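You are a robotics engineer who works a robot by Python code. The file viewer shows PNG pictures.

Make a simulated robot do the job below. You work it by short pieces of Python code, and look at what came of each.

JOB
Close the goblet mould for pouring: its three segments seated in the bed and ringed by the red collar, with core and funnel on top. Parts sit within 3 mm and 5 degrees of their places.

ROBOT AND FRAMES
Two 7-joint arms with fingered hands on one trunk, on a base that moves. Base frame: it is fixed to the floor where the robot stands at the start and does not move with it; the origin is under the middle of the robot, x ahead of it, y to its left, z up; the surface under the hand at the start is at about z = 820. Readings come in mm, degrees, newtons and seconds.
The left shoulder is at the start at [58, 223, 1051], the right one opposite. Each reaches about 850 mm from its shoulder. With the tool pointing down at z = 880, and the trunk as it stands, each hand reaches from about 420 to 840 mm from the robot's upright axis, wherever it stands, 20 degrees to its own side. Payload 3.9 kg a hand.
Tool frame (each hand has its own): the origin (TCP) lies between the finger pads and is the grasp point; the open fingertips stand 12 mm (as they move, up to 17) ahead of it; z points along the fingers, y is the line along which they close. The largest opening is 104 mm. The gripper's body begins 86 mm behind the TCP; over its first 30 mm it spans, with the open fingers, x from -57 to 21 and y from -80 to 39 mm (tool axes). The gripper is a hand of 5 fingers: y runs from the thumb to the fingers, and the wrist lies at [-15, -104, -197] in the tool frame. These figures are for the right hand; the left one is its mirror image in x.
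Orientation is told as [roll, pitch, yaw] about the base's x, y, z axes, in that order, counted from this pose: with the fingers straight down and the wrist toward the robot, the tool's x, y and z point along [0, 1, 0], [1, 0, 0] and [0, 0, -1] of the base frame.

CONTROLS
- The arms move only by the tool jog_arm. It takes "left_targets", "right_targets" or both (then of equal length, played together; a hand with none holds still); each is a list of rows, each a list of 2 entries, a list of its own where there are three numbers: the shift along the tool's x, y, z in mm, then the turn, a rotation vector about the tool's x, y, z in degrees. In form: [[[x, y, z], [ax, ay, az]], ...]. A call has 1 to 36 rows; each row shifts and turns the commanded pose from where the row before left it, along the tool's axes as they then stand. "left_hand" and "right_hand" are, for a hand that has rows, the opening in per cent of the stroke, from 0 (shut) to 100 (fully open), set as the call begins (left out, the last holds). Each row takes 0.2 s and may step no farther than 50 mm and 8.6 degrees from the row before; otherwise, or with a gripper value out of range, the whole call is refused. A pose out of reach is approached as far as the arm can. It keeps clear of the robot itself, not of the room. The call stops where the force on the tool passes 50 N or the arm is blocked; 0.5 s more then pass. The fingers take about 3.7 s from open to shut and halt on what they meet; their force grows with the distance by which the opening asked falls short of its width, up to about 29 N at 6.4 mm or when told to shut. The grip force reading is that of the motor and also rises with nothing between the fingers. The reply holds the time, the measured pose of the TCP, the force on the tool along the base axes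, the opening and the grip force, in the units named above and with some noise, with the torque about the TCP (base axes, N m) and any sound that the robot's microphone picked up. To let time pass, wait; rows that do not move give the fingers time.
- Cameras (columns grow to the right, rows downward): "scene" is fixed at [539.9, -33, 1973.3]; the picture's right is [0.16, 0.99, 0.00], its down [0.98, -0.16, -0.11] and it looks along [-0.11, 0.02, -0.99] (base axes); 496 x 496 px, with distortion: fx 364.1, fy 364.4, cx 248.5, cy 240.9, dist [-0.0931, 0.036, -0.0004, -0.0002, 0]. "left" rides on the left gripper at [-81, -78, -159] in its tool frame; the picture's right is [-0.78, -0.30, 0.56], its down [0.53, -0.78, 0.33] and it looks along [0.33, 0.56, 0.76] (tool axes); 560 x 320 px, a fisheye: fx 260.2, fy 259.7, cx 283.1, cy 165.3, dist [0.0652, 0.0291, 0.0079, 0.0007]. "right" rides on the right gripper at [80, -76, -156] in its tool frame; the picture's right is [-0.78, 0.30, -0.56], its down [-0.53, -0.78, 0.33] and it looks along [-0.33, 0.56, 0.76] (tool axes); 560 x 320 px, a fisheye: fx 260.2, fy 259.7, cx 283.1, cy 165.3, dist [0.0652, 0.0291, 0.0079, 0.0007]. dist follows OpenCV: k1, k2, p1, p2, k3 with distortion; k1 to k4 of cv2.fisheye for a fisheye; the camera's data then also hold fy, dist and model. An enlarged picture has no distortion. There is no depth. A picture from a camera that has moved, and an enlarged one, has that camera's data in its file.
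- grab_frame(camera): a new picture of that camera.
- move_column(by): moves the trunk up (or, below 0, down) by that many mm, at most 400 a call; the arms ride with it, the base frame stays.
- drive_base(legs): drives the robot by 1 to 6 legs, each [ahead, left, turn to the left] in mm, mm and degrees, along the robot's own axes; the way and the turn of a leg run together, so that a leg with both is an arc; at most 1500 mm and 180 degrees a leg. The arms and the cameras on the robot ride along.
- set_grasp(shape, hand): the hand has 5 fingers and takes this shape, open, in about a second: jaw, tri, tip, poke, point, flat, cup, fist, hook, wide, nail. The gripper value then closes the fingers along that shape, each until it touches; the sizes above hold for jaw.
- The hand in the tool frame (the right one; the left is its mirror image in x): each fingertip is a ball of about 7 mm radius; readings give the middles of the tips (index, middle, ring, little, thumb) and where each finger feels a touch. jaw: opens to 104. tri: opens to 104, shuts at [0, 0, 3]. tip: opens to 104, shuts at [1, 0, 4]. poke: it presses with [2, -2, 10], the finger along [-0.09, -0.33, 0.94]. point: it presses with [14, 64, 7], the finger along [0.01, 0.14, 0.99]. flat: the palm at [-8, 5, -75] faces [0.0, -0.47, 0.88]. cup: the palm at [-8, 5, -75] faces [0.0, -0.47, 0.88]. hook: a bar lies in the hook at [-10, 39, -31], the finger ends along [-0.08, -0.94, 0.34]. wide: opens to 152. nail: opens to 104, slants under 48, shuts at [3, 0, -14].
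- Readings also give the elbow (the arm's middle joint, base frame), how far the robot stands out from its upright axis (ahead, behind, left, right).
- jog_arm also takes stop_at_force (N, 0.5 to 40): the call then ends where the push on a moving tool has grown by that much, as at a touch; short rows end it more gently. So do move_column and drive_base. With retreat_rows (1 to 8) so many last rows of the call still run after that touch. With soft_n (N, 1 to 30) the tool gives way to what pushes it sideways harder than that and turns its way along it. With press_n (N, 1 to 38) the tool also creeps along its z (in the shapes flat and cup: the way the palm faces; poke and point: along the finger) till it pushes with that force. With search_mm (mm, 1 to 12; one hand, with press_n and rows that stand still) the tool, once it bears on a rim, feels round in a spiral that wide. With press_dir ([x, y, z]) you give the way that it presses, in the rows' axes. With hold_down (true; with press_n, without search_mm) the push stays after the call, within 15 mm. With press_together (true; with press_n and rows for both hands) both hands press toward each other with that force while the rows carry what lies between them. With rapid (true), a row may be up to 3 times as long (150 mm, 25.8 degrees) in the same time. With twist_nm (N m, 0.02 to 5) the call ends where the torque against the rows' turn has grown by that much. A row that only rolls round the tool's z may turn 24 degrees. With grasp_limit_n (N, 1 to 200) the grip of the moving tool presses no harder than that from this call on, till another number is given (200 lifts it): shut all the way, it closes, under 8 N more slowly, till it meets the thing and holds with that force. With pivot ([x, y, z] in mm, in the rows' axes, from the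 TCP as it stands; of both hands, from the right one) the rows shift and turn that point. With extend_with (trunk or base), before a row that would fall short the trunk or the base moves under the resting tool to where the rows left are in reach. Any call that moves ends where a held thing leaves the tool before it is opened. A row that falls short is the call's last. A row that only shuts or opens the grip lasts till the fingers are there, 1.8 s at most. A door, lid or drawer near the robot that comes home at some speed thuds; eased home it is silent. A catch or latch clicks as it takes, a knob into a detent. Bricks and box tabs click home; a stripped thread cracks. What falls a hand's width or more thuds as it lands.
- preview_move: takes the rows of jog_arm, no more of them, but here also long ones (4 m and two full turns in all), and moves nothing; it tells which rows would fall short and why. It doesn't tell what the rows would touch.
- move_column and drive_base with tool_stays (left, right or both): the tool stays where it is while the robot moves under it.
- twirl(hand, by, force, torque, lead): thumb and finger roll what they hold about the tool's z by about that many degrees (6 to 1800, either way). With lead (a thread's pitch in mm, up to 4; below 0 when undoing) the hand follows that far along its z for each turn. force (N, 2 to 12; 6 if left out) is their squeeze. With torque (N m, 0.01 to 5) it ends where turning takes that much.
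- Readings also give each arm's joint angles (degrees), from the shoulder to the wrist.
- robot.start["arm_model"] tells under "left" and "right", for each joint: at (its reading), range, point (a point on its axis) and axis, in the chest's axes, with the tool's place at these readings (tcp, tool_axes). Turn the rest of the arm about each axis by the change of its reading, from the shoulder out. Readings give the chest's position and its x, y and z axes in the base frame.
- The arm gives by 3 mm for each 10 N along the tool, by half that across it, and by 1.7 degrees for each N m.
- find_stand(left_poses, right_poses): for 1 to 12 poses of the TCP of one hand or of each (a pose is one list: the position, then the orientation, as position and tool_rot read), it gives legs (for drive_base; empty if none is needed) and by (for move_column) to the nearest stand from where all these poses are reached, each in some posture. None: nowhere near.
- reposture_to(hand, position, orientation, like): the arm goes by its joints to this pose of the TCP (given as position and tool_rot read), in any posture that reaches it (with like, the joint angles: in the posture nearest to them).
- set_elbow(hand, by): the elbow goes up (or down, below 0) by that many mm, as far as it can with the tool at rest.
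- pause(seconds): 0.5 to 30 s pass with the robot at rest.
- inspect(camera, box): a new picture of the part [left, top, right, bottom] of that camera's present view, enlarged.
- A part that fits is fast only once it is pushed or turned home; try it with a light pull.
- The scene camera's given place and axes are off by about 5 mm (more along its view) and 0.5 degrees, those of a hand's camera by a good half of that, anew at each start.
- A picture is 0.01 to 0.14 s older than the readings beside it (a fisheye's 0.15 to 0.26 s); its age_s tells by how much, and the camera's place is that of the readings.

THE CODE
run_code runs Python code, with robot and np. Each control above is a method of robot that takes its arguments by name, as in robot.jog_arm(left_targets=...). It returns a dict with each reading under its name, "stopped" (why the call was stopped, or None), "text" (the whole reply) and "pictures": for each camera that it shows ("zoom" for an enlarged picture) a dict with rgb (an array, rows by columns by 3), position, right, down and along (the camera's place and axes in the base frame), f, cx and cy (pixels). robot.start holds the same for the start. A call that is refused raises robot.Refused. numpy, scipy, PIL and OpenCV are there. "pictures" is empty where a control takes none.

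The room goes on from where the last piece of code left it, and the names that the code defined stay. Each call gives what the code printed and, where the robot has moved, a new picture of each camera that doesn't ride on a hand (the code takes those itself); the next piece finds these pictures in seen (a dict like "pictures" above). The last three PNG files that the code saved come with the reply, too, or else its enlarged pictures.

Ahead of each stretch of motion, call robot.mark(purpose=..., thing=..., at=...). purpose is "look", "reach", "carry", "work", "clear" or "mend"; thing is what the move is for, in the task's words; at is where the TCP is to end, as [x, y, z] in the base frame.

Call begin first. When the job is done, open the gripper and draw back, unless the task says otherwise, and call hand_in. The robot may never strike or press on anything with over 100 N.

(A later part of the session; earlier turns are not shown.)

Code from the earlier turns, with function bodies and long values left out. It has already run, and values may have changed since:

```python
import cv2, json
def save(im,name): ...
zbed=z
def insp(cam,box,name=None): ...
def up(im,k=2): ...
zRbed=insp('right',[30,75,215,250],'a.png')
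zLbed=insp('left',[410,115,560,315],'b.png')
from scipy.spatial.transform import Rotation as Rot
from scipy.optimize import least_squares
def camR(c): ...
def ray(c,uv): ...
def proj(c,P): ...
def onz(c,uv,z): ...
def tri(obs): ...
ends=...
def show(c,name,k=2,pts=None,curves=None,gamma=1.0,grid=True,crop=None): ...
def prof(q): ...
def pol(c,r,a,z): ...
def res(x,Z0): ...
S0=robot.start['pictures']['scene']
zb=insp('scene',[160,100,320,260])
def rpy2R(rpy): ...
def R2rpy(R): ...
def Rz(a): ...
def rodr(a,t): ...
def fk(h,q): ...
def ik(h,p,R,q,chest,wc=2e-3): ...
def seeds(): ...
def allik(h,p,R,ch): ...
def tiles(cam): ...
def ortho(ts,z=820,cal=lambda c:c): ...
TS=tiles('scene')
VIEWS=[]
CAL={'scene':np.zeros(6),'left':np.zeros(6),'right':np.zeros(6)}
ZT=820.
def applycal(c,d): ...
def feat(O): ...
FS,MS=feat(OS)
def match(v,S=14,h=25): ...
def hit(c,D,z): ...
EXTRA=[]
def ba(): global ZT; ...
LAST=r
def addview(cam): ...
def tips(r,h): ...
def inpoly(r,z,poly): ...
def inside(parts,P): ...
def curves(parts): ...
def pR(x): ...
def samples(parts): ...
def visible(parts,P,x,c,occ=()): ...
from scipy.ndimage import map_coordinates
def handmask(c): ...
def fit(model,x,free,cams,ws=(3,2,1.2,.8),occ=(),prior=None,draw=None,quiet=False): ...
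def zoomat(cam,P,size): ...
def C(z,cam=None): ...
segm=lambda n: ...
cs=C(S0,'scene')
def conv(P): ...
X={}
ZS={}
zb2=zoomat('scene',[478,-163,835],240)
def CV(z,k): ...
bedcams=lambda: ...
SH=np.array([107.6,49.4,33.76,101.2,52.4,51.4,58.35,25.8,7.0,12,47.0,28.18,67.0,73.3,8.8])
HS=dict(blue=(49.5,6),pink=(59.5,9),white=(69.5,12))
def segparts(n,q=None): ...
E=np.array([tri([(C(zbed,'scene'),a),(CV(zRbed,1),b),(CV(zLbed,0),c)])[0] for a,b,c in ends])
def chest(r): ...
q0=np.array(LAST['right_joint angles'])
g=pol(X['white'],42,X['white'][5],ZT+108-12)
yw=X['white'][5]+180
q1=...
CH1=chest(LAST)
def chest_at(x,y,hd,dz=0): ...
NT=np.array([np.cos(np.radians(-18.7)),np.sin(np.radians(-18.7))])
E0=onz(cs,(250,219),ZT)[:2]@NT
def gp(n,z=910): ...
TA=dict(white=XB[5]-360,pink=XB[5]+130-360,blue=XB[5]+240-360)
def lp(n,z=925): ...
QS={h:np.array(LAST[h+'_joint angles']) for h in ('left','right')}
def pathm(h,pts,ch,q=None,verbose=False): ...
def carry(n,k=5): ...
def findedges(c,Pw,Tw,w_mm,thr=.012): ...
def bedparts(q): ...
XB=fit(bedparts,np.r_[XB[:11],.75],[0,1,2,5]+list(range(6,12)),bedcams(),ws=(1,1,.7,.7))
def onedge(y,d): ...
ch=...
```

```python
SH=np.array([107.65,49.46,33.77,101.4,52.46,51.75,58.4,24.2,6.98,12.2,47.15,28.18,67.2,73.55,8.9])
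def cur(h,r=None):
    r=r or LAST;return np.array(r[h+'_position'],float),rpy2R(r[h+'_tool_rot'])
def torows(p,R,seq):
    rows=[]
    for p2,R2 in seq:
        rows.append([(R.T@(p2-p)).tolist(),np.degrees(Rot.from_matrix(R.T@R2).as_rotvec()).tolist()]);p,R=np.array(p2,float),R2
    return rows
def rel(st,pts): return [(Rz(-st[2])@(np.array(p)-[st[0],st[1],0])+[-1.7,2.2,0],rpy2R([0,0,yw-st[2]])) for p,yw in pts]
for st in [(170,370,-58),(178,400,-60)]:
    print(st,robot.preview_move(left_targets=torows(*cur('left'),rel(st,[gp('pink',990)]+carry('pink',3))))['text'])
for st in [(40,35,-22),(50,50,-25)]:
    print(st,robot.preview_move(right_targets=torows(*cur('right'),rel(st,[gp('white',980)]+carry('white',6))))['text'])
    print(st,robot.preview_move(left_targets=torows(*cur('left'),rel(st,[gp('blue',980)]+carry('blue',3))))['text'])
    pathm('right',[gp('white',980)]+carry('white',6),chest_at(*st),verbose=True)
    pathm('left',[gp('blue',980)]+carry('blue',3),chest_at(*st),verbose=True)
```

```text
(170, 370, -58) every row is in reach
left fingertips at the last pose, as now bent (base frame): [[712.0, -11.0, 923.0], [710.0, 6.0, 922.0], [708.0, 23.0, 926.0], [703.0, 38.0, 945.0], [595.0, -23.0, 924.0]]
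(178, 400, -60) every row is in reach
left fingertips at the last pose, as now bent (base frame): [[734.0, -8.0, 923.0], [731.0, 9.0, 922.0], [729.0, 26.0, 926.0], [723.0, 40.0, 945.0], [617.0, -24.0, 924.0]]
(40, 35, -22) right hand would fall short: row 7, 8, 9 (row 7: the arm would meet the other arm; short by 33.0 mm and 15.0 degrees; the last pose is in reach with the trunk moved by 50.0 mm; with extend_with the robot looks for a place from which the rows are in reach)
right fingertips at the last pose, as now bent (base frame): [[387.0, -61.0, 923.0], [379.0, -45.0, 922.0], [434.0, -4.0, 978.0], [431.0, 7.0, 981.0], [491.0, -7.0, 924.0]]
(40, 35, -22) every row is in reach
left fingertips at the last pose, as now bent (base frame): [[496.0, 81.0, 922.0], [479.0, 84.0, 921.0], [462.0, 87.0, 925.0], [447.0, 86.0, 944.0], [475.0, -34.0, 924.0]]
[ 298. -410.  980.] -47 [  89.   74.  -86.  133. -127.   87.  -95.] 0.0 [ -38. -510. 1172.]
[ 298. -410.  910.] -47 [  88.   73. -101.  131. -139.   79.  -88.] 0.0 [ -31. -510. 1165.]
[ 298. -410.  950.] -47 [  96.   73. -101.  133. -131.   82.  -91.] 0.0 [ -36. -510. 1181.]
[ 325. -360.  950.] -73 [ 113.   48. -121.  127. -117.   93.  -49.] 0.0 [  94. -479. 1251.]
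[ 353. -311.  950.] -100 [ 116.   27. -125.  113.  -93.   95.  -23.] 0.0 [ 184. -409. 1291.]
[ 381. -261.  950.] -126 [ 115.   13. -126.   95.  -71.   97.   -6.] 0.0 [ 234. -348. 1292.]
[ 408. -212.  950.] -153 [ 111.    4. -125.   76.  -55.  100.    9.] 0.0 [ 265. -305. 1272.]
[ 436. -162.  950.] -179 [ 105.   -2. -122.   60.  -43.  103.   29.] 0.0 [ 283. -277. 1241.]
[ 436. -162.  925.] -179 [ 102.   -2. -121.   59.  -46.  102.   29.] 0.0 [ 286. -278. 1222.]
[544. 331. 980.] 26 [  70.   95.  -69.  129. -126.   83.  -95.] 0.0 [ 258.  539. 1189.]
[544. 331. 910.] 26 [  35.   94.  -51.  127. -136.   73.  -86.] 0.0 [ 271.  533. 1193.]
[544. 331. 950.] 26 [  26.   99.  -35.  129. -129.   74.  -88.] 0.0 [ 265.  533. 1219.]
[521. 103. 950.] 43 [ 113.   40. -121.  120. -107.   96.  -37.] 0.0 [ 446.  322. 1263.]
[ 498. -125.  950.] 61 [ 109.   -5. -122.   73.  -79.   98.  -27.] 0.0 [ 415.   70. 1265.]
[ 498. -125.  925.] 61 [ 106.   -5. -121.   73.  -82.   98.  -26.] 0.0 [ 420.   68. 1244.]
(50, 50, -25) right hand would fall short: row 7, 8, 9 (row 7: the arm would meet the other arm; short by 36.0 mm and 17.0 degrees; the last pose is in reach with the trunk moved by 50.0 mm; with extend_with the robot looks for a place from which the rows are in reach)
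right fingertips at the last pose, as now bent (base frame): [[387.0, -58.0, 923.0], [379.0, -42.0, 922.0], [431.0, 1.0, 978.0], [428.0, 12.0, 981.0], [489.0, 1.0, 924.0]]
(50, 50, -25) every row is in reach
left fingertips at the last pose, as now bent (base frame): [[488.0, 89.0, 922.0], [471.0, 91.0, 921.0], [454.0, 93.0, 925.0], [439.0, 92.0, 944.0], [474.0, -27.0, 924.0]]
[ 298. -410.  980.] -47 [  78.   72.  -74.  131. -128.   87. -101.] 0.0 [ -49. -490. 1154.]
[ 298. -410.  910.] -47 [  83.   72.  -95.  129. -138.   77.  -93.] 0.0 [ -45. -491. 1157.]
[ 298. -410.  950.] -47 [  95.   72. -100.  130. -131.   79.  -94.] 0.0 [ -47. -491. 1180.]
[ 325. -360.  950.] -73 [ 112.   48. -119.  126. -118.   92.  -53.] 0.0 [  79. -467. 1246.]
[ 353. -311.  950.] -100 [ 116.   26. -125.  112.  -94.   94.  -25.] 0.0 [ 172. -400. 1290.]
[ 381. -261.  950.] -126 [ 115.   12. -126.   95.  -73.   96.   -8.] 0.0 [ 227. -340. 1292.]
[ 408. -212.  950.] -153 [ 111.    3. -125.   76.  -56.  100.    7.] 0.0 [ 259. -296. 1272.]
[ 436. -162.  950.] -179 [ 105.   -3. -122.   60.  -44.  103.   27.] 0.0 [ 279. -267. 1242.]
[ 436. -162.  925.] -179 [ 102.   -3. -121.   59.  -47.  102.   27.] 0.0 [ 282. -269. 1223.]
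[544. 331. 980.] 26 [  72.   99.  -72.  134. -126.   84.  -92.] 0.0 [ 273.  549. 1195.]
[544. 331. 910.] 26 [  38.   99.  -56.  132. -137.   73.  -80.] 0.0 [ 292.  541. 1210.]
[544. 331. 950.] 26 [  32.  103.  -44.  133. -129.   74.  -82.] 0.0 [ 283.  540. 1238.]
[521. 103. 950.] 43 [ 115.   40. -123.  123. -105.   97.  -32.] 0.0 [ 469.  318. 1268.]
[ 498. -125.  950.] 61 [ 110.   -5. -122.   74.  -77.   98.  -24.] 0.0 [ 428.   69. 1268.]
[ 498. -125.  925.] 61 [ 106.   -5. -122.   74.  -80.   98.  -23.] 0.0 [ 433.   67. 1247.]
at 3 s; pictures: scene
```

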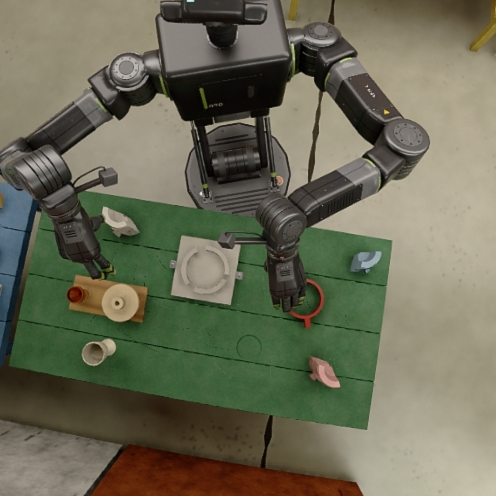

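```python
def leg_to(st):
    x,y,hd=LAST['robot x, y, heading'];th=st[2]-hd;d=Rz(-hd-th/2)@np.array([st[0]-x,st[1]-y,0])/np.sinc(th/360)
    return [float(d[0]),float(d[1]),float(th)]
def brief(r,hs=('left','right')):
    print('t',r['clock'],'stopped',r['stopped'],[l for l in r['text'].split('\n') if not l.startswith(('left_','right_','clock','trunk','stands','chest'))])
    for h in hs: print(' ',h,*[f"{k[len(h)+1:]}={r[k]}" for k in r if k.startswith(h+'_') and k!=h+'_shape'])
robot.mark(purpose='reach',thing='pink mould segment',at=gp('pink')[0].round().tolist())
LAST=robot.set_grasp(shape='tri',hand='left')
lg=leg_to((170,375,-58));print(lg)
LAST=robot.drive_base(legs=[lg]);brief(LAST)
```

```text
[-31.909942193203676, 427.31281954546364, -58.0]
t 7.3 stopped None ['robot x, y, heading: [173.5, 377.4, -57.6]']
  left position=[482.6, -65.8, 1142.9] tool_rot=[0.2, 0.1, -57.6] ft_force=[0.6, -1.1, 0.1] wrist_torque=[-0.04, 0.03, 0.0] grip_width=101.9 grasp_force=0.0 fingertips=[[-9.6, 58.1, 2.8], [8.5, 59.4, 3.4], [24.8, -7.7, -55.2], [36.9, -9.0, -62.5], [0.3, -59.4, 2.1]] joint angles=[108.3, 19.1, -82.2, 87.6, -109.5, 90.0, -112.9] elbow=[609.5, 268.6, 1266.3]
  right position=[118.4, -142.2, 1209.7] tool_rot=[0.0, -0.2, -57.5] ft_force=[0.3, 0.9, 0.2] wrist_torque=[-0.01, 0.01, 0.0] grip_width=102.3 grasp_force=0.0 fingertips=[[8.8, 57.9, 2.5], [-8.9, 59.1, 3.4], [-25.2, -8.3, -56.3], [-36.1, -9.3, -62.2], [-0.9, -60.2, 1.9]] joint angles=[90.2, 62.6, -38.6, 113.1, -100.2, 110.6, -139.2] elbow=[-161.9, -51.6, 1187.4]
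at 7 s; pictures: scene
```

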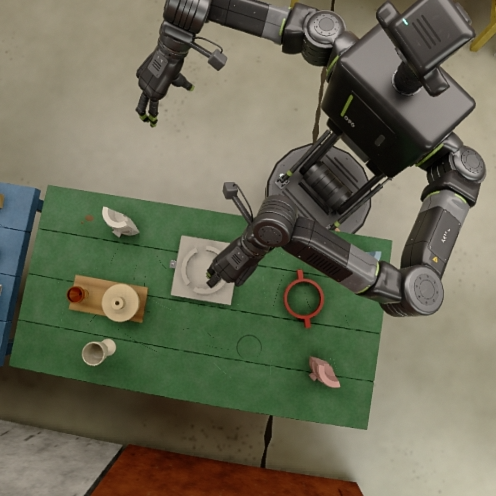

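```python
def mergescene():
    global FS,MS
    F,M=feat(ortho(tiles('scene')));FS=((FS*MS+F*M)/np.maximum(MS+M,1)).astype(np.float32);MS=np.maximum(MS,M)
mergescene()
import inspect as _i
def ba():
    global ZT
    def f(x,rep=False):
        cs=applycal(TS[0],x[:6]);z=820+x[18];r=[x[:3]/[4,4,7],x[3:6]/.4,x[6:9]/2.5,x[9:12]/.25,x[12:15]/2.5,x[15:18]/.25,[x[18]/5]]
        for k,v in enumerate(VIEWS):
            n=x[19+6*k:25+6*k];d=(x[6:12] if v['cam']=='left' else x[12:18])+n
            e=(hit(applycal(v['t'][0],d),v['dh'],z)-hit(cs,v['ds'],z))[:,:2]
            if rep: print(k,v['cam'],len(e),'med err %.2f'%np.median(np.linalg.norm(e,axis=1)),np.round(n,2).tolist()); v['n']=n
            e=e.ravel()/.3;r+=[np.sign(e)*np.sqrt(2*np.log1p(e*e/2)+1e-12),n[:3]/.7,n[3:]/.08]
        for g in EXTRA: r.append(g(x))
        return np.concatenate(r)
    x0=np.r_[CAL['scene'],CAL['left'],CAL['right'],ZT-820,np.concatenate([v.get('n',np.zeros(6)) for v in VIEWS])]
    s=least_squares(f,x0);f(s.x,True);sd=np.sqrt(np.diag(np.linalg.inv(s.jac.T@s.jac)))
    for k,n in enumerate(CAL): CAL[n]=s.x[6*k:6*k+6];print(n,CAL[n].round(2).tolist(),'+-',sd[6*k:6*k+6].round(2).tolist())
    ZT=820+s.x[18];print('table',ZT,sd[18])
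addview('left');addview('right');ba()
def fkpose(h,r):
    p,R,_,_=fk(h,r[h+'_joint angles']);cp,cR=chest(r);return cR@p+cp,cR@R
for v in VIEWS:
    h=v['cam'];p,R=cur(h,v['r']);pf,Rf=fkpose(h,v['r']);c=v['t'][0];cc=applycal(c,CAL[h]+v['n'])
    print(h,'cam-read',R.T@(c['position']-p),'cam-fk',R.T@(c['position']-pf),'true-fk',R.T@(cc['position']-pf),'read-fk',R.T@(p-pf))
zs1=zoomat('right',[510,-470,860],330);show(zs1,'a.png',gamma=.8);zs1k=len(VIEWS)-1
zw1=zoomat('right',[290,-400,870],200);show(zw1,'b.png',gamma=.8)
insp('scene',[70,200,110,240],'c.png');zcol2=zoomat('scene',[615,135,830],230)
```

```text
matches 278
matches 243
0 left 192 med err 0.18 [-0.03, -0.43, -0.66, 0.01, 0.01, -0.03]
1 right 217 med err 0.19 [1.08, 0.12, -1.09, 0.02, 0.06, -0.06]
2 left 238 med err 0.19 [-0.37, 0.87, 0.82, -0.06, 0.0, -0.04]
3 right 262 med err 0.21 [-0.63, 0.39, 1.39, 0.01, -0.02, -0.0]
4 left 278 med err 0.18 [0.62, -0.47, -0.01, 0.03, -0.01, 0.04]
5 right 243 med err 0.18 [-0.6, -0.59, -0.83, -0.04, -0.06, 0.04]
scene [-2.16, -0.97, 14.63, -0.06, -0.04, 0.38] +- [0.79, 0.78, 3.06, 0.02, 0.03, 0.15]
left [2.79, -0.38, 1.86, -0.13, -0.01, -0.23] +- [1.1, 0.86, 1.33, 0.1, 0.07, 0.12]
right [-1.86, -1.18, -6.83, -0.06, -0.14, -0.2] +- [1.35, 1.16, 1.4, 0.1, 0.07, 0.12]
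table 820.5080587317036 2.3821994782727516
left cam-read [ -80.2  -79.8 -159. ] cam-fk [ -80.6  -76.8 -157.5] true-fk [ -82.8  -76.3 -155.3] read-fk [-0.4  3.1  1.5]
right cam-read [  79.8  -78.4 -156.3] cam-fk [  79.9  -74.3 -154.4] true-fk [  83.7  -78.1 -160.4] read-fk [0.1 4.1 1.9]
left cam-read [ -82.3  -77.9 -158.9] cam-fk [ -82.7  -76.4 -158. ] true-fk [ -83.4  -76.  -154.5] read-fk [-0.4  1.6  0.9]
right cam-read [  81.6  -78.2 -157.5] cam-fk [  78.9  -75.1 -156. ] true-fk [  83.1  -78.2 -159.1] read-fk [-2.7  3.2  1.5]
left cam-read [ -81.   -77.2 -159.7] cam-fk [ -81.5  -75.7 -156.7] true-fk [ -83.9  -75.  -153.7] read-fk [-0.4  1.5  3. ]
right cam-read [  79.3  -76.9 -155.6] cam-fk [  78.1  -74.2 -154.7] true-fk [  83.6  -77.8 -159.7] read-fk [-1.2  2.6  0.9]
at 7 s; pictures: a.png, b.png, c.png
```

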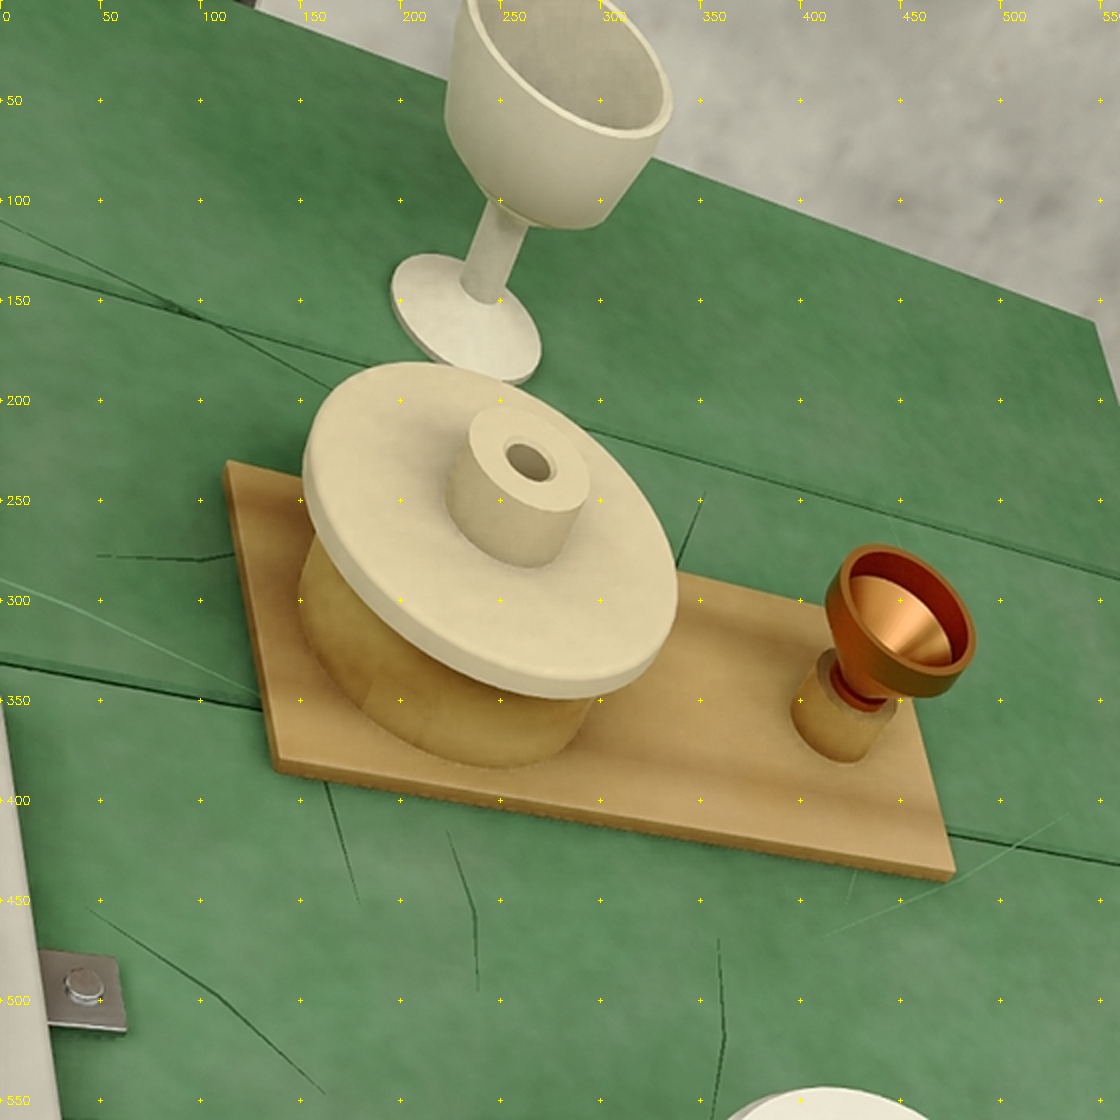

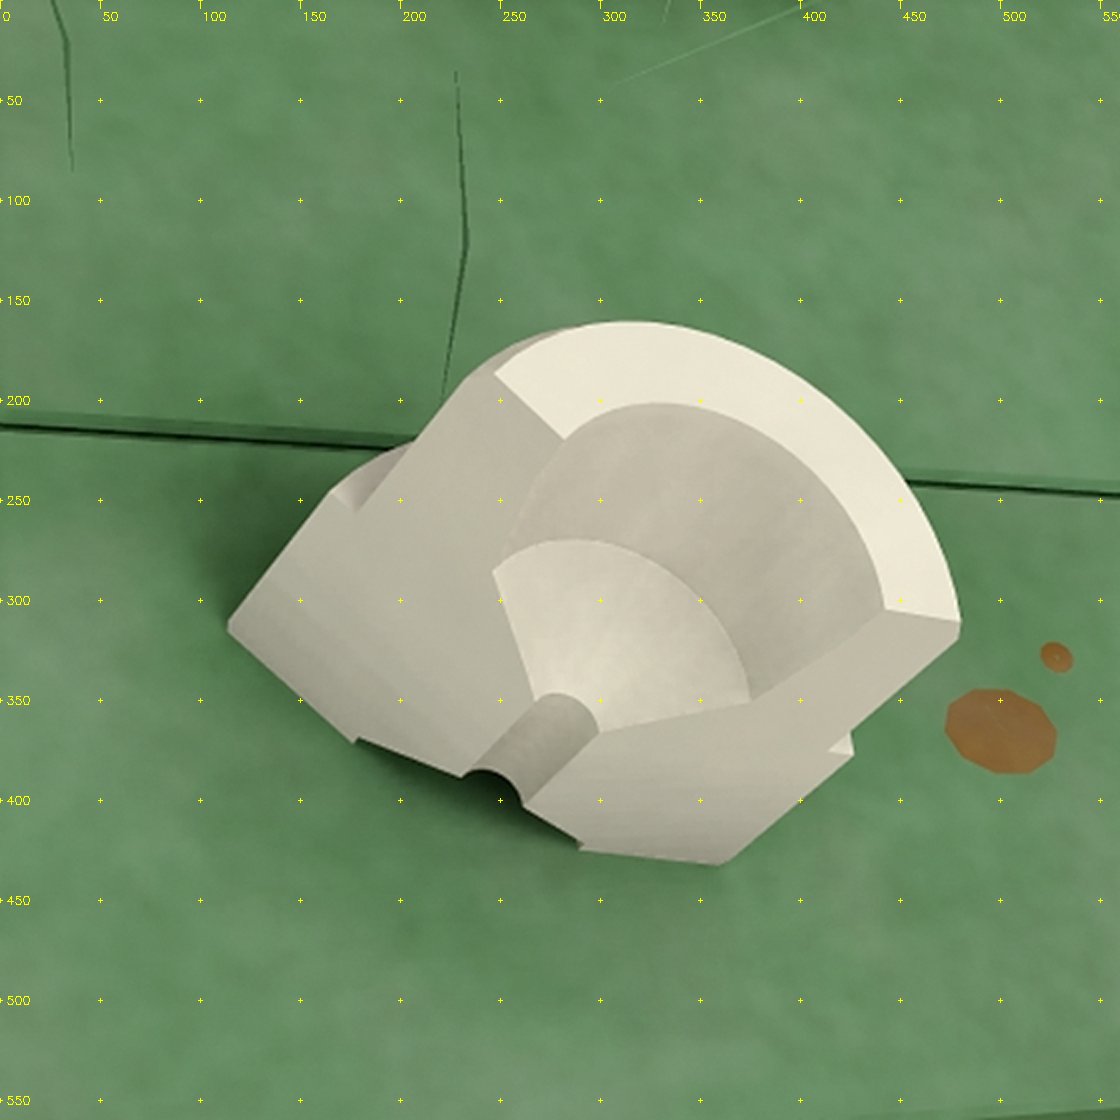

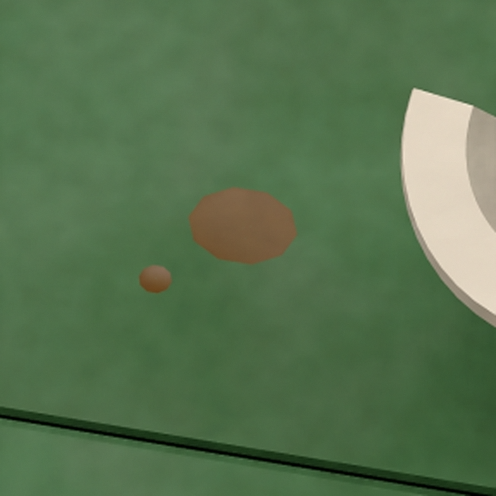

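```python
from scipy.spatial.transform import Slerp
from scipy.ndimage import gaussian_filter1d
FKOFF=np.array([-.5,2.6,1.6])
def est(h,r=None):
    r=r or LAST;p,R=cur(h,r);pf,Rf=fkpose(h,r);return pf+R@FKOFF,R
def plan(p,R,way,v=38,w=7,n=None,blend=12):
    ps=[np.array(p,float)]+[np.array(a,float) for a,_ in way];Rs=Rot.from_matrix([R]+[b for _,b in way])
    L=np.r_[0,np.cumsum([max(np.linalg.norm(ps[i+1]-ps[i])/v,np.degrees((Rs[i].inv()*Rs[i+1]).magnitude())/w,1e-3) for i in range(len(way))])]
    u=np.linspace(0,L[-1],801);P=np.stack([np.interp(u,L,np.array(ps)[:,k]) for k in range(3)],1)
    if len(way)>1 and blend:
        sg=min(blend/v/L[-1]*800,150);Pp=np.r_[2*P[0]-P[:0:-1],P,2*P[-1]-P[-2::-1]];P=gaussian_filter1d(Pp,sg,axis=0)[800:1601]
    n=n or int(np.ceil(L[-1]+1.9));k=np.arange(n)+.5;sp=np.minimum(1,np.minimum(k,n-k)/1.8);s=np.cumsum(sp)/sp.sum()*L[-1];s=np.clip(s,0,L[-1])
    RR=Slerp(L,Rs)(s).as_matrix();return [(np.array([np.interp(t,u,P[:,k]) for k in range(3)]),RR[i]) for i,t in enumerate(s)]
def go(ways,hand={},v=38,w=7,blend=12,start={},check=True,show_=True,n=None,**kw):
    global LAST
    st={h:start.get(h) or est(h) for h in ways}
    n=n or max(len(plan(*st[h],ways[h],v,w,None,blend)) for h in ways)
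    a={h+'_targets':torows(*st[h],plan(*st[h],ways[h],v,w,n,blend)) for h in ways}
    if check:
        t=robot.preview_move(**a)['text']
        if not t.startswith('every row'): print(t);raise Exception('preview')
    LAST=robot.jog_arm(**a,**{h+'_hand':o for h,o in hand.items()},**kw)
    if show_: brief(LAST,list(ways));print('  est',[est(h)[0] for h in ways])
    return LAST
def yawR(a): return rpy2R([0,0,a])
SH0=SH.copy();BED0=XB[6:].copy()
def rescale():
    global SH,XB,cs
    cs=C(S0,'scene');k=(cs['position'][2]-ZT)/(1973.3-4.54*.9934-1.79*.1149-814.01);SH=SH0*k;XB[6:11]=BED0[:5]*k;print('scale',k);return k
k=rescale()
for n in X: X[n][2]=ZT;X[n]=fit(segm(n),X[n],[0,1,5],[C(ZS[n])],ws=(8,5,3,1.5,1,.7))
g,yw=gp('pink',ZT+SH[0]-12);print(g,yw)
go({'left':[(g+[-15,-10,85],yawR(yw)),(g+[0,0,42],yawR(yw))]},hand={'left':44})
```

```text
scale 0.9859694807716554
fit [502.61, 307.3, 820.51, 0.0, 0.0, 25.68] n [222] med 0.04
fit [816.19, 163.36, 820.51, 0.0, 0.0, -56.2] n [245] med 0.03
fit [269.81, -374.76, 820.51, 0.0, 0.0, -46.87] n [225] med 0.04
[839.6 128.5 914.6] -56.199007455329266
t 11.5 stopped None ["left joints allow a turn about the tool's z of: [10.0, -140.0]", 'robot x, y, heading: [173.5, 377.4, -57.6]']
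  left position=[839.4, 129.6, 956.0] tool_rot=[-0.2, 0.0, -56.2] ft_force=[-0.1, 0.2, -0.4] wrist_torque=[0.01, 0.03, 0.02] grip_width=45.0 grasp_force=0.0 fingertips=[[-9.4, 30.6, 3.7], [8.3, 29.3, 3.8], [25.2, -7.3, -55.3], [35.2, -8.2, -61.1], [-0.4, -30.7, 2.7]] joint angles=[86.4, 66.9, -86.4, 84.8, -106.1, 53.6, -155.9] elbow=[697.0, 514.3, 1166.8]
  est [array([840. , 129.6, 954.7])]
at 11 s; pictures: scene
```

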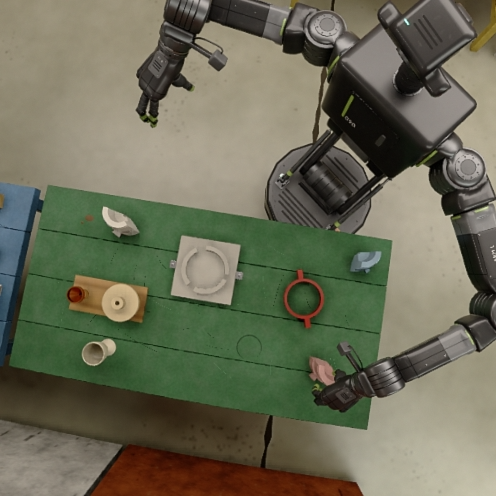

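```python
addview('left');ba();k=rescale()
for v in VIEWS:
    h=v['cam'];p,R=cur(h,v['r']);pf,Rf=fkpose(h,v['r']);c=v['t'][0];cc=applycal(c,CAL[h]+v['n'])
    print(h,'cam-fk',R.T@(c['position']-pf),'true-fk',R.T@(cc['position']-pf),'read-fk',R.T@(p-pf),np.degrees(Rot.from_matrix(Rf.T@R).as_rotvec()).round(2).tolist())
for n in X: X[n][2]=ZT;X[n]=fit(segm(n),X[n],[0,1,5],[C(ZS[n])],ws=(5,3,1.5,1,.7))
z=zoomat('left',pol(X['pink'],30,-56,900),170);zc_=CV(z,-1)
xx=fit(segm('pink'),X['pink'],[0,1,2,5],[zc_],ws=(2,1,.7),draw=['a.png'])
show(zc_,'b.png',gamma=.6,pts=proj(zc_,tips(LAST,'left')))
```

```text
matches 156
0 left 192 med err 0.19 [0.11, -0.33, -0.48, 0.02, 0.01, -0.03]
1 right 217 med err 0.19 [1.03, 0.13, -1.02, 0.02, 0.06, -0.06]
2 left 238 med err 0.19 [-0.3, 0.92, 0.91, -0.05, 0.01, -0.04]
3 right 262 med err 0.21 [-0.6, 0.36, 1.38, 0.01, -0.02, -0.0]
4 left 278 med err 0.18 [0.71, -0.37, 0.03, 0.03, -0.0, 0.04]
5 right 243 med err 0.18 [-0.56, -0.57, -0.89, -0.04, -0.06, 0.04]
6 left 156 med err 0.16 [-0.32, -0.25, -0.32, -0.01, -0.02, -0.0]
scene [-2.13, -0.71, 13.97, -0.05, -0.04, 0.34] +- [0.66, 0.73, 2.07, 0.02, 0.03, 0.1]
left [2.71, -0.5, 1.87, -0.15, -0.03, -0.25] +- [1.04, 0.79, 1.31, 0.07, 0.05, 0.08]
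right [-1.64, -1.07, -6.69, -0.04, -0.16, -0.23] +- [1.16, 0.93, 1.36, 0.07, 0.06, 0.09]
table 819.9668936269334 1.818251433783472
scale 0.9869769448053759
left cam-fk [ -80.6  -76.8 -157.5] true-fk [ -82.8  -76.2 -155.2] read-fk [-0.4  3.1  1.5] [0.1, 0.14, -0.19]
right cam-fk [  79.9  -74.3 -154.4] true-fk [  83.4  -78.  -160.3] read-fk [0.1 4.1 1.9] [-0.01, 0.08, -0.05]
left cam-fk [ -82.7  -76.4 -158. ] true-fk [ -83.4  -75.9 -154.4] read-fk [-0.4  1.6  0.9] [-0.0, 0.14, -0.13]
right cam-fk [  78.9  -75.1 -156. ] true-fk [  82.8  -78.1 -159.1] read-fk [-2.7  3.2  1.5] [0.02, 0.09, 0.05]
left cam-fk [ -81.5  -75.7 -156.7] true-fk [ -83.9  -75.  -153.7] read-fk [-0.4  1.5  3. ] [-0.01, 0.12, -0.0]
right cam-fk [  78.1  -74.2 -154.7] true-fk [  83.2  -77.8 -159.7] read-fk [-1.2  2.6  0.9] [-0.02, 0.09, -0.08]
left cam-fk [ -83.8  -76.3 -159.1] true-fk [ -85.6  -75.6 -156.8] read-fk [-1.   2.2  0.3] [0.01, 0.09, -0.05]
fit [502.53, 307.72, 819.97, 0.0, 0.0, 25.72] n [222] med 0.04
fit [816.51, 163.8, 819.97, 0.0, 0.0, -56.16] n [243] med 0.03
fit [269.9, -375.19, 819.97, 0.0, 0.0, -46.84] n [225] med 0.03
fit [815.71, 163.16, 822.23, 0.0, 0.0, -56.17] n [160] med 0.05
at 11 s; pictures: a.png, b.png
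```

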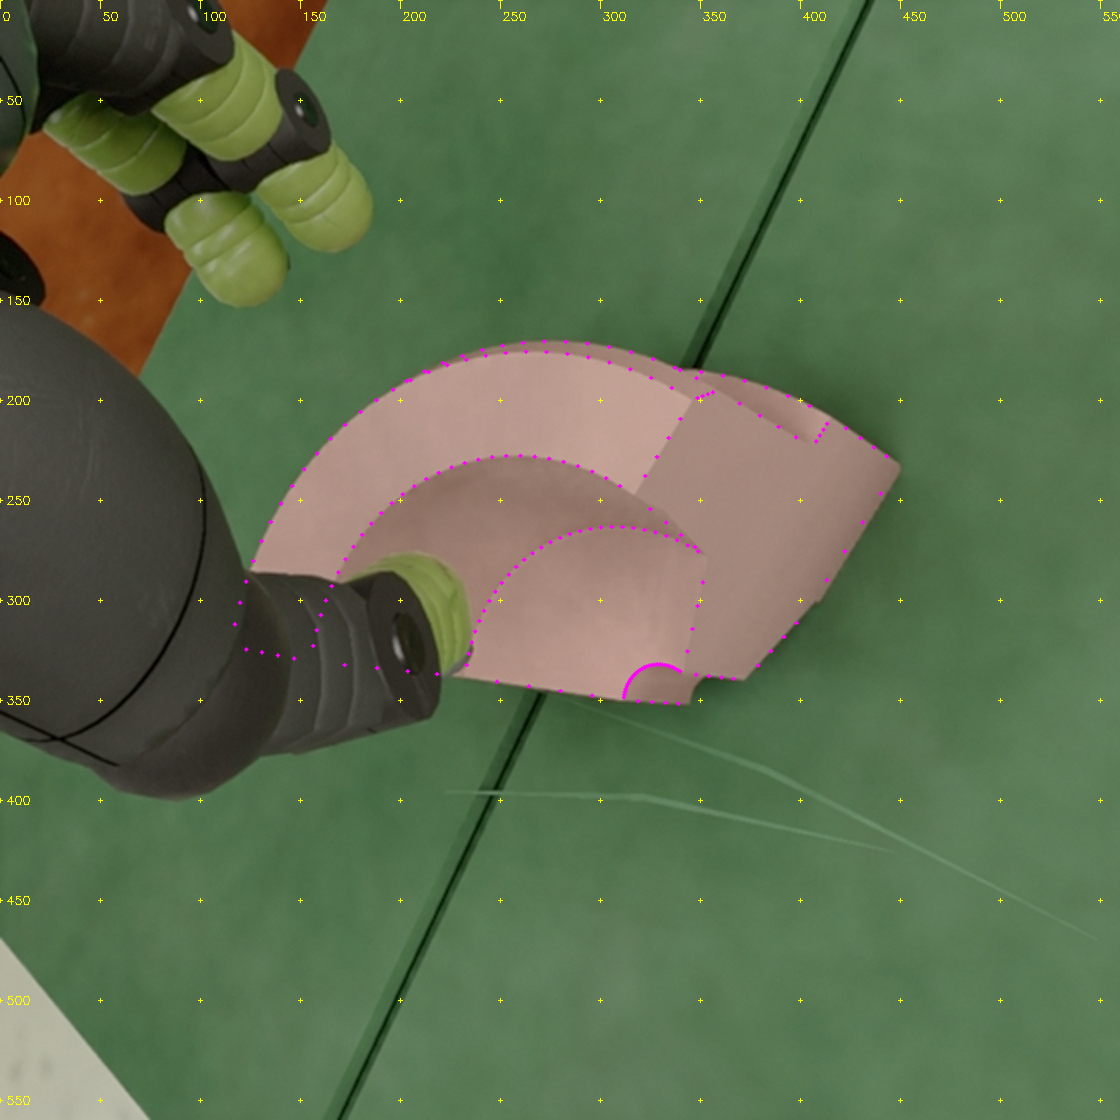

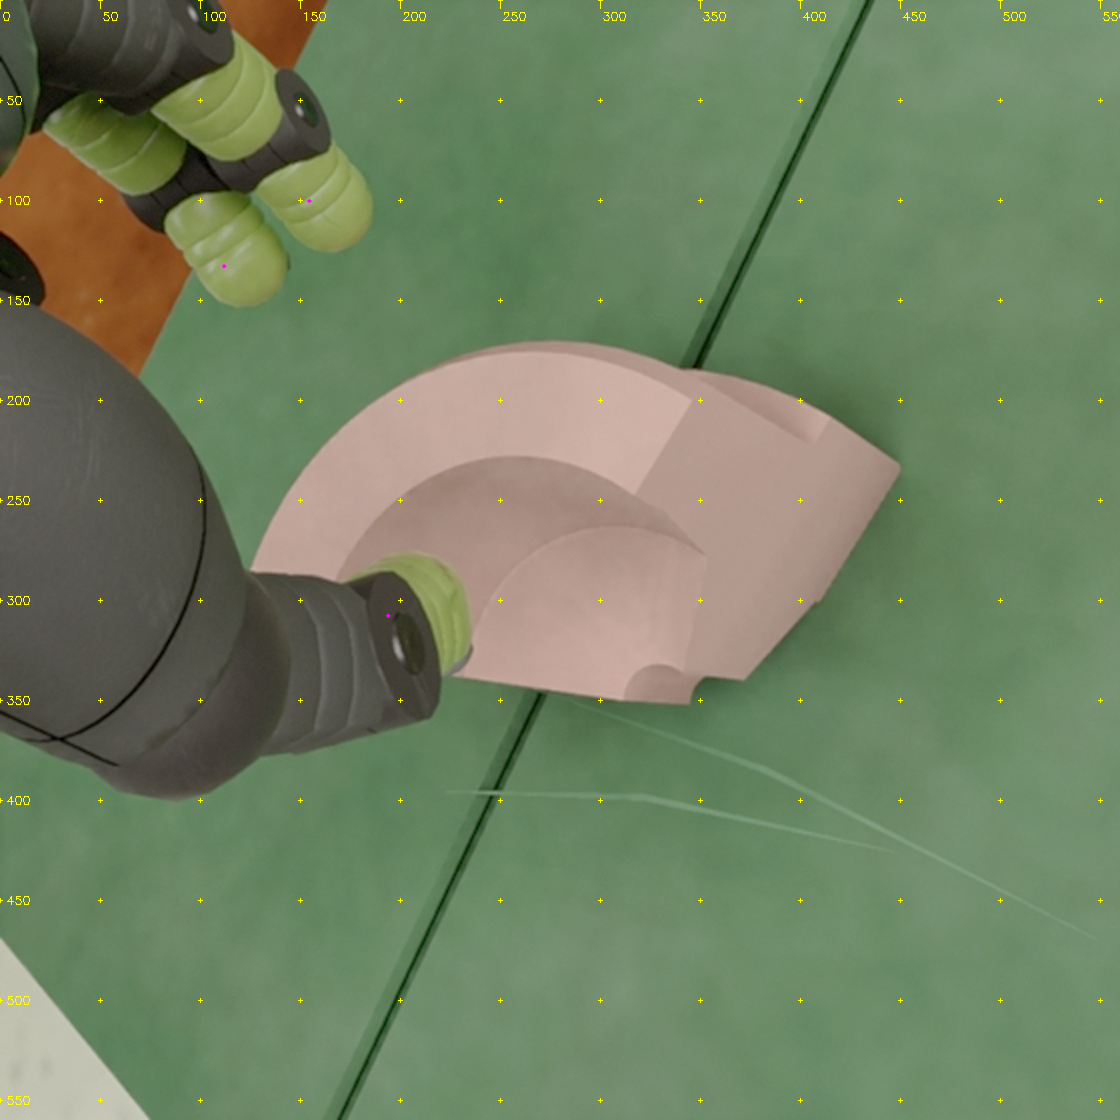

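```python
zp1=zc_
xx=fit(segm('pink'),np.r_[xx[:6],SH,HS['pink']],[0,1,2,5]+list(range(6,23)),[zp1,C(ZS['pink'])],ws=(1.5,1,.7,.7))
xx=fit(segm('white'),np.r_[X['white'],SH,HS['white']],[0,1,2,5]+list(range(6,23)),[CV(zw1,5),C(ZS['white'])],ws=(2,1.5,1,.7,.7))
z=zoomat('scene',est('left')[0],160);show(z,'a.png',gamma=.6,pts=proj(C(z),tips(LAST,'left')))
XB=fit(bedparts,XB+np.r_[0,1.5,6,np.zeros(9)],[0,1,2,5],bedcams(),ws=(3,2,1))
XB=fit(bedparts,XB,[0,1,2,5]+list(range(6,12)),bedcams(),ws=(1,1,.7,.7),draw=['b.png'])
```

```text
fit [815.59, 163.3, 824.01, 0.0, 0.0, -56.21, 104.9, 48.79, 33.34, 99.13, 51.77, 50.54, 57.66, 23.33, 6.98, 11.41, 45.27, 27.89, 65.15, 72.58, 8.32, 59.43, 9.08] n [157, 246] med 0.06
fit [270.24, -374.63, 819.42, 0.0, 0.0, -46.86, 109.11, 48.81, 33.33, 102.4, 51.75, 54.31, 57.62, 29.98, 6.94, 15.92, 49.66, 27.67, 69.69, 72.66, 9.02, 69.49, 11.39] n [198, 221] med 0.08
fit [475.6, -160.58, 835.15, 0.0, 0.0, 180.98, 58.3, 60.47, 73.41, 12.26, 3.16, 0.73] n [366, 379, 376, 399, 390] med 0.10
fit [475.59, -160.58, 835.18, 0.0, 0.0, 180.98, 58.29, 60.46, 73.4, 12.26, 3.17, 0.73] n [366, 380, 376, 398, 388] med 0.10
at 11 s; pictures: a.png, b.png
```

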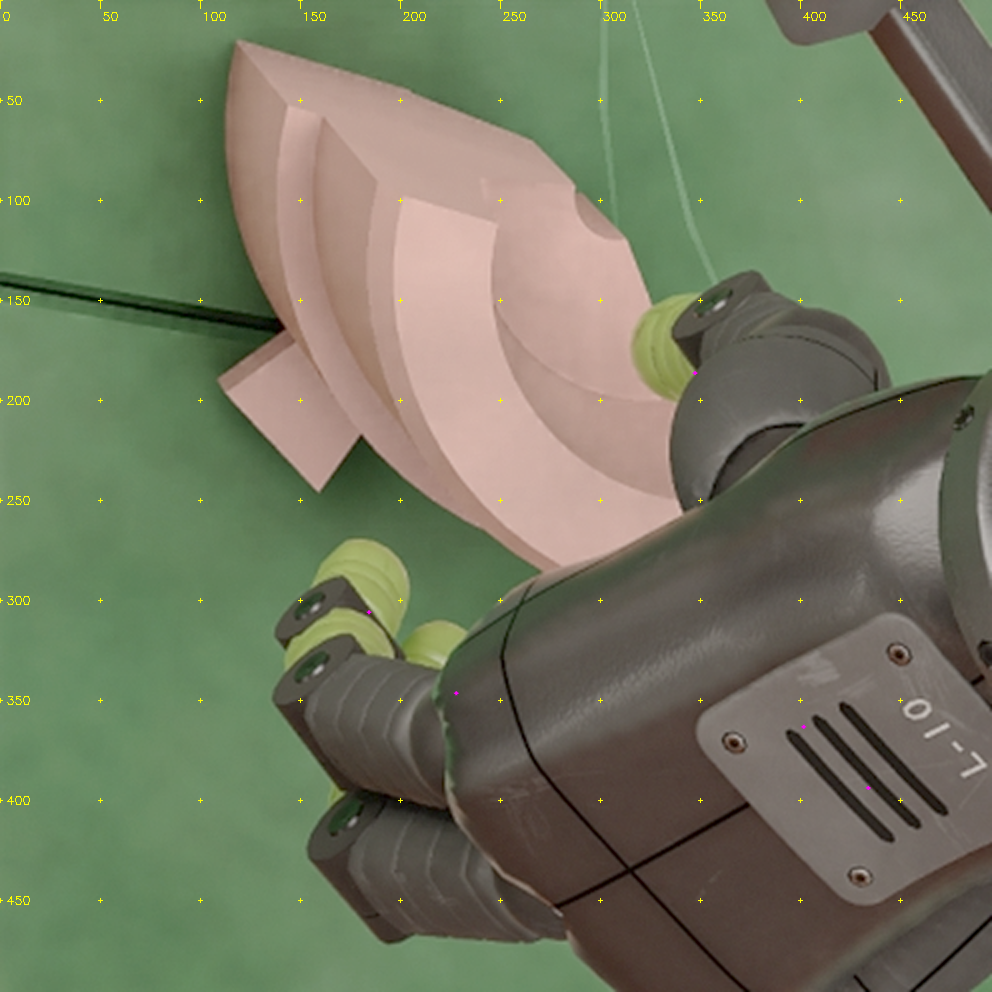

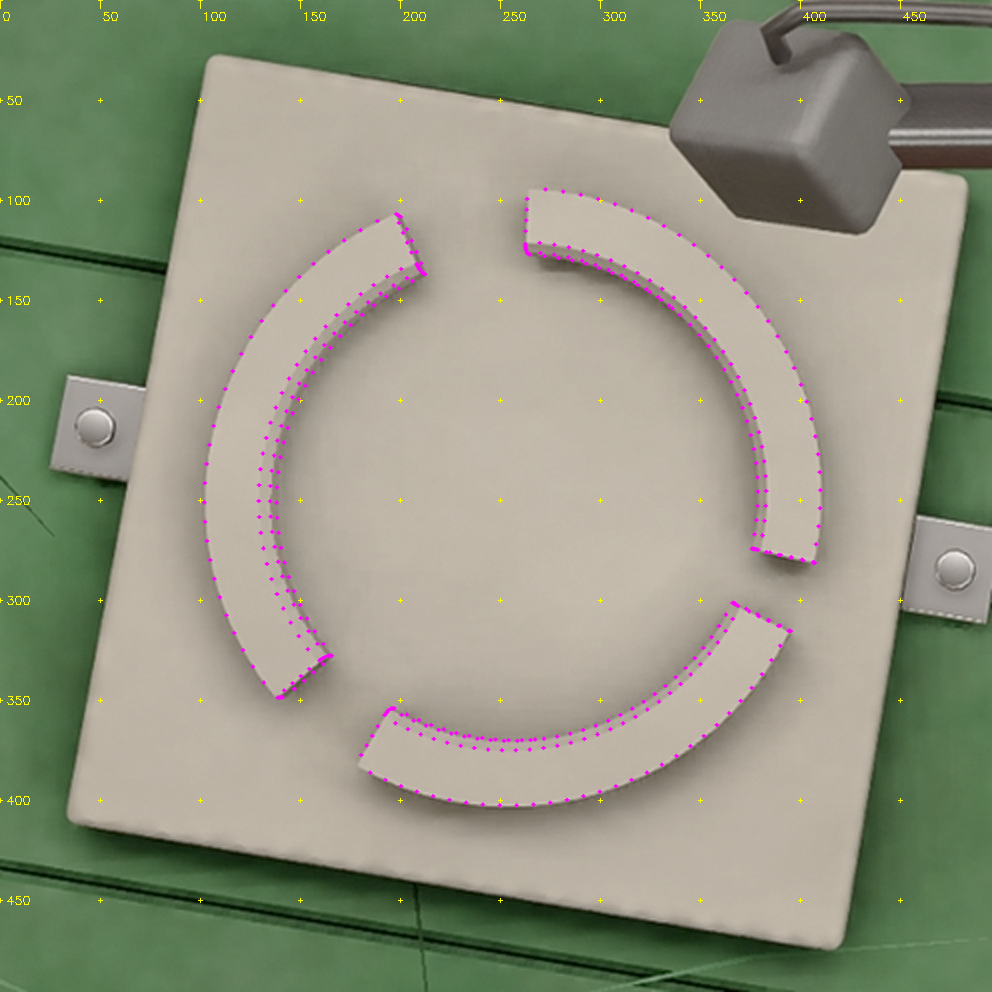

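```python
def mount(h):
    vs=[v for v in VIEWS if v['cam']==h];Rm=Rot.from_matrix([cur(h,v['r'])[1].T@camR(v['t'][0]) for v in vs]).mean().as_matrix()
    return np.array([-81,-78,-159.] if h=='left' else [80,-76,-156.]),Rm
def toolcam(c,h,d=None):
    p,Rm=mount(h);o=dict(c);o['position']=p;o['right'],o['down'],o['along']=Rm.T;return applycal(o,CAL[h] if d is None else d)
def virt(ts,P,size,N=330):
    c=ts[0];a=np.array(P)-c['position'];D=np.linalg.norm(a);a/=D;r=np.cross(c['down'],a);r/=np.linalg.norm(r)
    o=dict(position=c['position'],right=r,down=np.cross(a,r),along=a,f=N*D/size,cx=(N-1)/2,cy=(N-1)/2)
    u,v=np.meshgrid(np.arange(N),np.arange(N));d=np.stack([(u-o['cx'])/o['f'],(v-o['cy'])/o['f'],np.ones(u.shape)],-1)@camR(o).T
    out=np.zeros((N,N,3));W=np.zeros((N,N))
    for c in ts:
        Q=d@camR(c);n=c['rgb'].shape[0];uu=(Q[...,0]/Q[...,2]*c['f']+c['cx']).astype(np.float32);vv=(Q[...,1]/Q[...,2]*c['f']+c['cy']).astype(np.float32)
        w=np.clip(np.minimum(np.minimum(uu,n-1-uu),np.minimum(vv,n-1-vv)),0,30)*c['f']**2
        out+=cv2.remap(c['rgb'],uu,vv,cv2.INTER_CUBIC)*w[...,None];W+=w
    o['rgb']=(out/np.maximum(W,1e-6)[...,None]).astype(np.uint8);return o
def tipsheet(items,name):
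    ims=[]
    for k,fi in items:
        v=VIEWS[k];h=v['cam'];T=np.array(v['r'][h+'_fingertips']);o=virt([toolcam(c,h) for c in v['t']],T[fi].mean(0),55,440)
        im=((o['rgb']/255)**.6*255).astype(np.uint8).copy()
        for t in T[fi]:
            uv=proj(o,t)[0];cv2.circle(im,tuple((uv*16).astype(int).tolist()),int(16*7*o['f']/np.linalg.norm(t-o['position'])),(255,0,255),1,cv2.LINE_AA,4)
        t=T[fi].mean(0)
        for a,col in enumerate([(255,0,0),(0,255,0),(0,0,255)]):
            d=proj(o,t+5*np.eye(3)[a])[0]-proj(o,t)[0];cv2.line(im,(50,50),(int(50+d[0]),int(50+d[1])),col,2)
        ims.append(im)
    save(np.vstack([np.hstack(ims[i:i+3]) for i in range(0,len(ims),3)]),name)
tipsheet([(4,[0,1]),(4,[4]),(6,[0,1]),(6,[4]),(5,[0,1]),(5,[4])],'a.png')
```

```text
at 11 s; pictures: a.png
```

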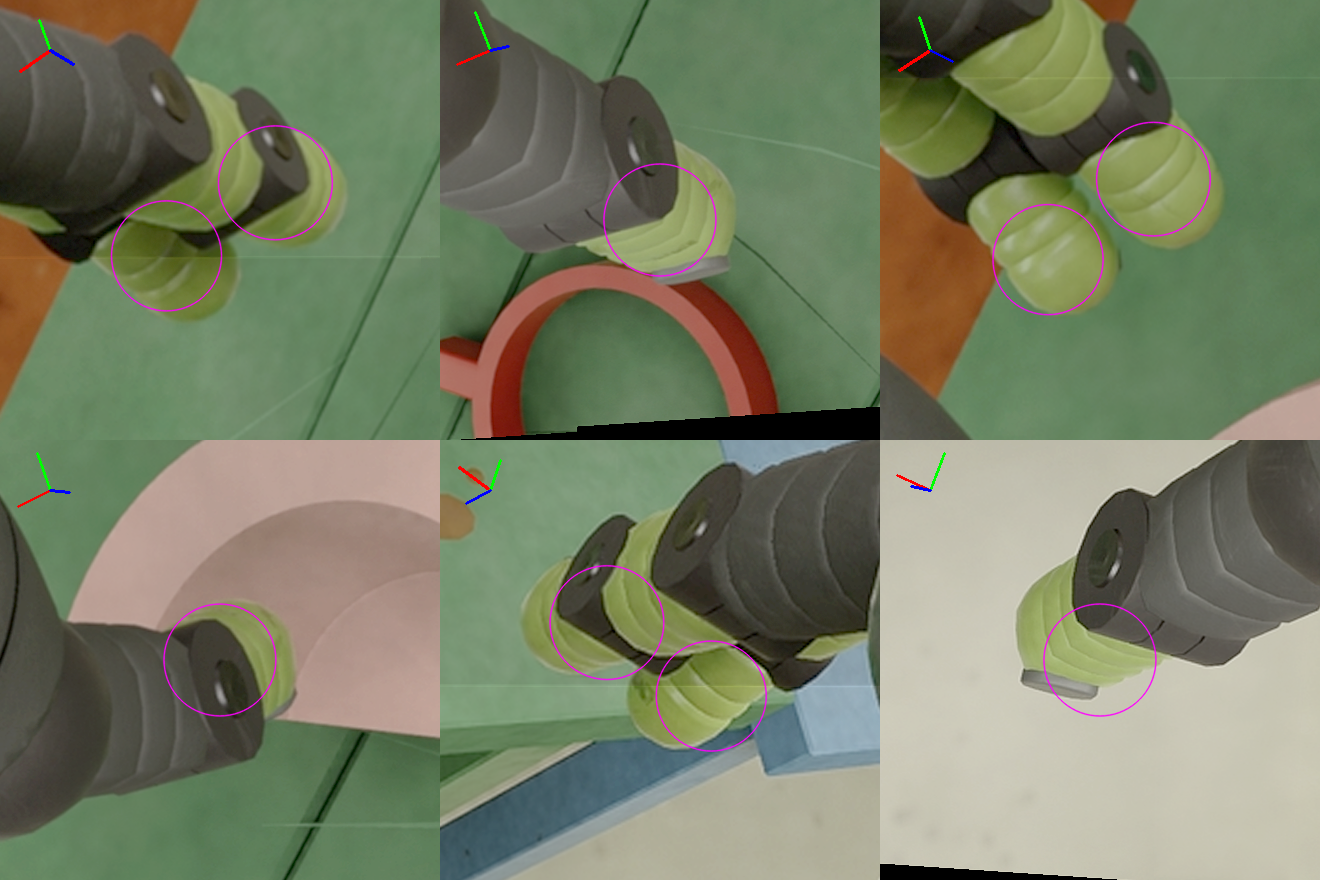

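```python
SH=np.array([108.7,48.8,33.33,102.6,51.76,54.1,57.63,30,6.96,15.4,49.2,27.8,69.1,72.6,11.8])
def segparts(n,q=None):
    P=prof(SH if q is None or len(q)==0 else q[:15]);hs,hk=HS[n] if q is None or len(q)<17 else q[15:17]
    P['f2']=(P['fi'][0],3.);poly=[P[k] for k in ('ti','to','cb','li','lo','fo','fi','f2','sb','st','tr')];rk,zk=P['k'];rf=P['fo'][0]
    return [(poly,-hs,hs,30,[0,1,2,3,4,9,10]),([(rf,1),(rk,1),(rk,zk),(rf,zk)],-hk,hk,8,[])]
X['pink']=fit(segm('pink'),X['pink'],[0,1,2,5],[zp1,C(ZS['pink'])],ws=(2,1.5,1,.7))
X['white']=fit(segm('white'),X['white'],[0,1,2,5],[CV(zw1,5),C(ZS['white'])],ws=(2,1.5,1,.7))
X['blue']=fit(segm('blue'),X['blue'],[0,1,5],[C(ZS['blue'])],ws=(2,1.5,1,.7))
g=pol(X['pink'],41.5,X['pink'][5],917);yw=X['pink'][5];print(g)
r=go({'left':[(g,yawR(yw))]},v=10,stop_at_force=5)
def still(h,n,o=None,**kw):
    global LAST
    a={h+'_targets':[[[0,0,0],[0,0,0]]]*n}
    if o is not None: a[h+'_hand']=o
    LAST=robot.jog_arm(**a,**kw);brief(LAST,[h]);return LAST
if not r['stopped']: still('left',3,0)
```

```text
fit [815.59, 163.28, 820.23, 0.0, 0.0, -56.18] n [162, 240] med 0.07
fit [270.24, -374.62, 819.8, 0.0, 0.0, -46.84] n [194, 220] med 0.11
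fit [502.53, 306.84, 819.97, 0.0, 0.0, 25.69] n [221] med 0.03
[838.7 128.8 917. ]
t 13.6 stopped None ["left joints allow a turn about the tool's z of: [10.0, -130.0]", 'robot x, y, heading: [173.5, 377.4, -57.6]']
  left position=[837.9, 129.6, 919.1] tool_rot=[-0.3, 0.0, -56.2] ft_force=[0.2, 0.8, 0.3] wrist_torque=[-0.01, 0.0, -0.01] grip_width=45.0 grasp_force=0.1 fingertips=[[-9.4, 30.6, 3.7], [8.3, 29.3, 3.8], [25.2, -7.3, -55.3], [35.2, -8.2, -61.1], [-0.4, -30.7, 2.7]] joint angles=[82.4, 66.3, -87.4, 83.9, -108.1, 48.8, -154.4] elbow=[699.8, 508.1, 1153.0]
  est [array([839.9, 129. , 918.1])]
t 16.2 stopped None ["left joints allow a turn about the tool's z of: [10.0, -130.0]", 'robot x, y, heading: [173.5, 377.4, -57.6]']
  left position=[838.2, 129.7, 919.2] tool_rot=[-0.2, 0.0, -56.2] ft_force=[0.8, -0.4, 1.4] mean force=[0.34, -0.1, 0.08] wrist_torque=[0.01, 0.0, 0.0] grip_width=12.3 grasp_force=26.0 fingertips=[[-9.0, 12.5, 3.7], [8.7, 15.2, 4.3], [24.9, -6.1, -64.8], [36.3, -5.3, -69.8], [-0.5, -13.0, 2.8]] touch=[[-9.0, 8.9, 4.2], [7.2, 9.8, 3.4], None, None, [-0.5, -8.1, 2.9]] joint angles=[82.4, 66.3, -87.4, 83.9, -108.2, 48.8, -154.5] elbow=[697.6, 511.3, 1152.7]
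at 16 s; pictures: scene
```

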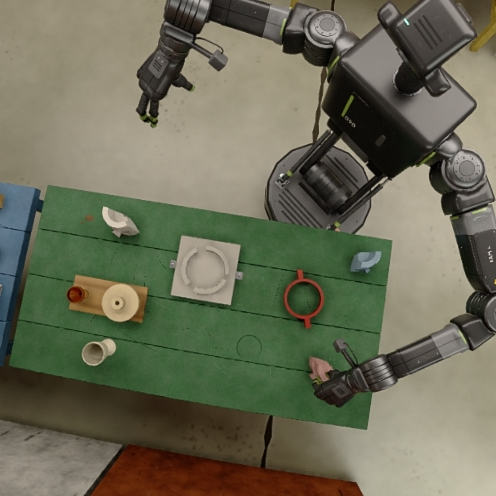

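```python
def look(n,h,x,ws=(3,2,1.2,.8,.7),occ=(),free=range(6),size=190):
    P=x[:3]+pR(x)@[30,0,70];zh=zoomat(h,P,size);zs=zoomat('scene',P,size+20)
    a=fit(segm(n),x,free,[C(zh)],ws=ws,draw=['a.png'],occ=occ);b=fit(segm(n),a,free,[C(zs)],ws=ws,draw=['b.png'],occ=occ)
    return a,b,zh,zs
a,b,zh,zs=look('pink','left',X['pink'])
```

```text
fit [816.76, 164.77, 819.05, -0.08, 0.12, -55.78] n [126] med 0.03
fit [815.22, 163.31, 820.34, -0.05, 0.14, -55.62] n [154] med 0.04
at 16 s; pictures: a.png, b.png
```

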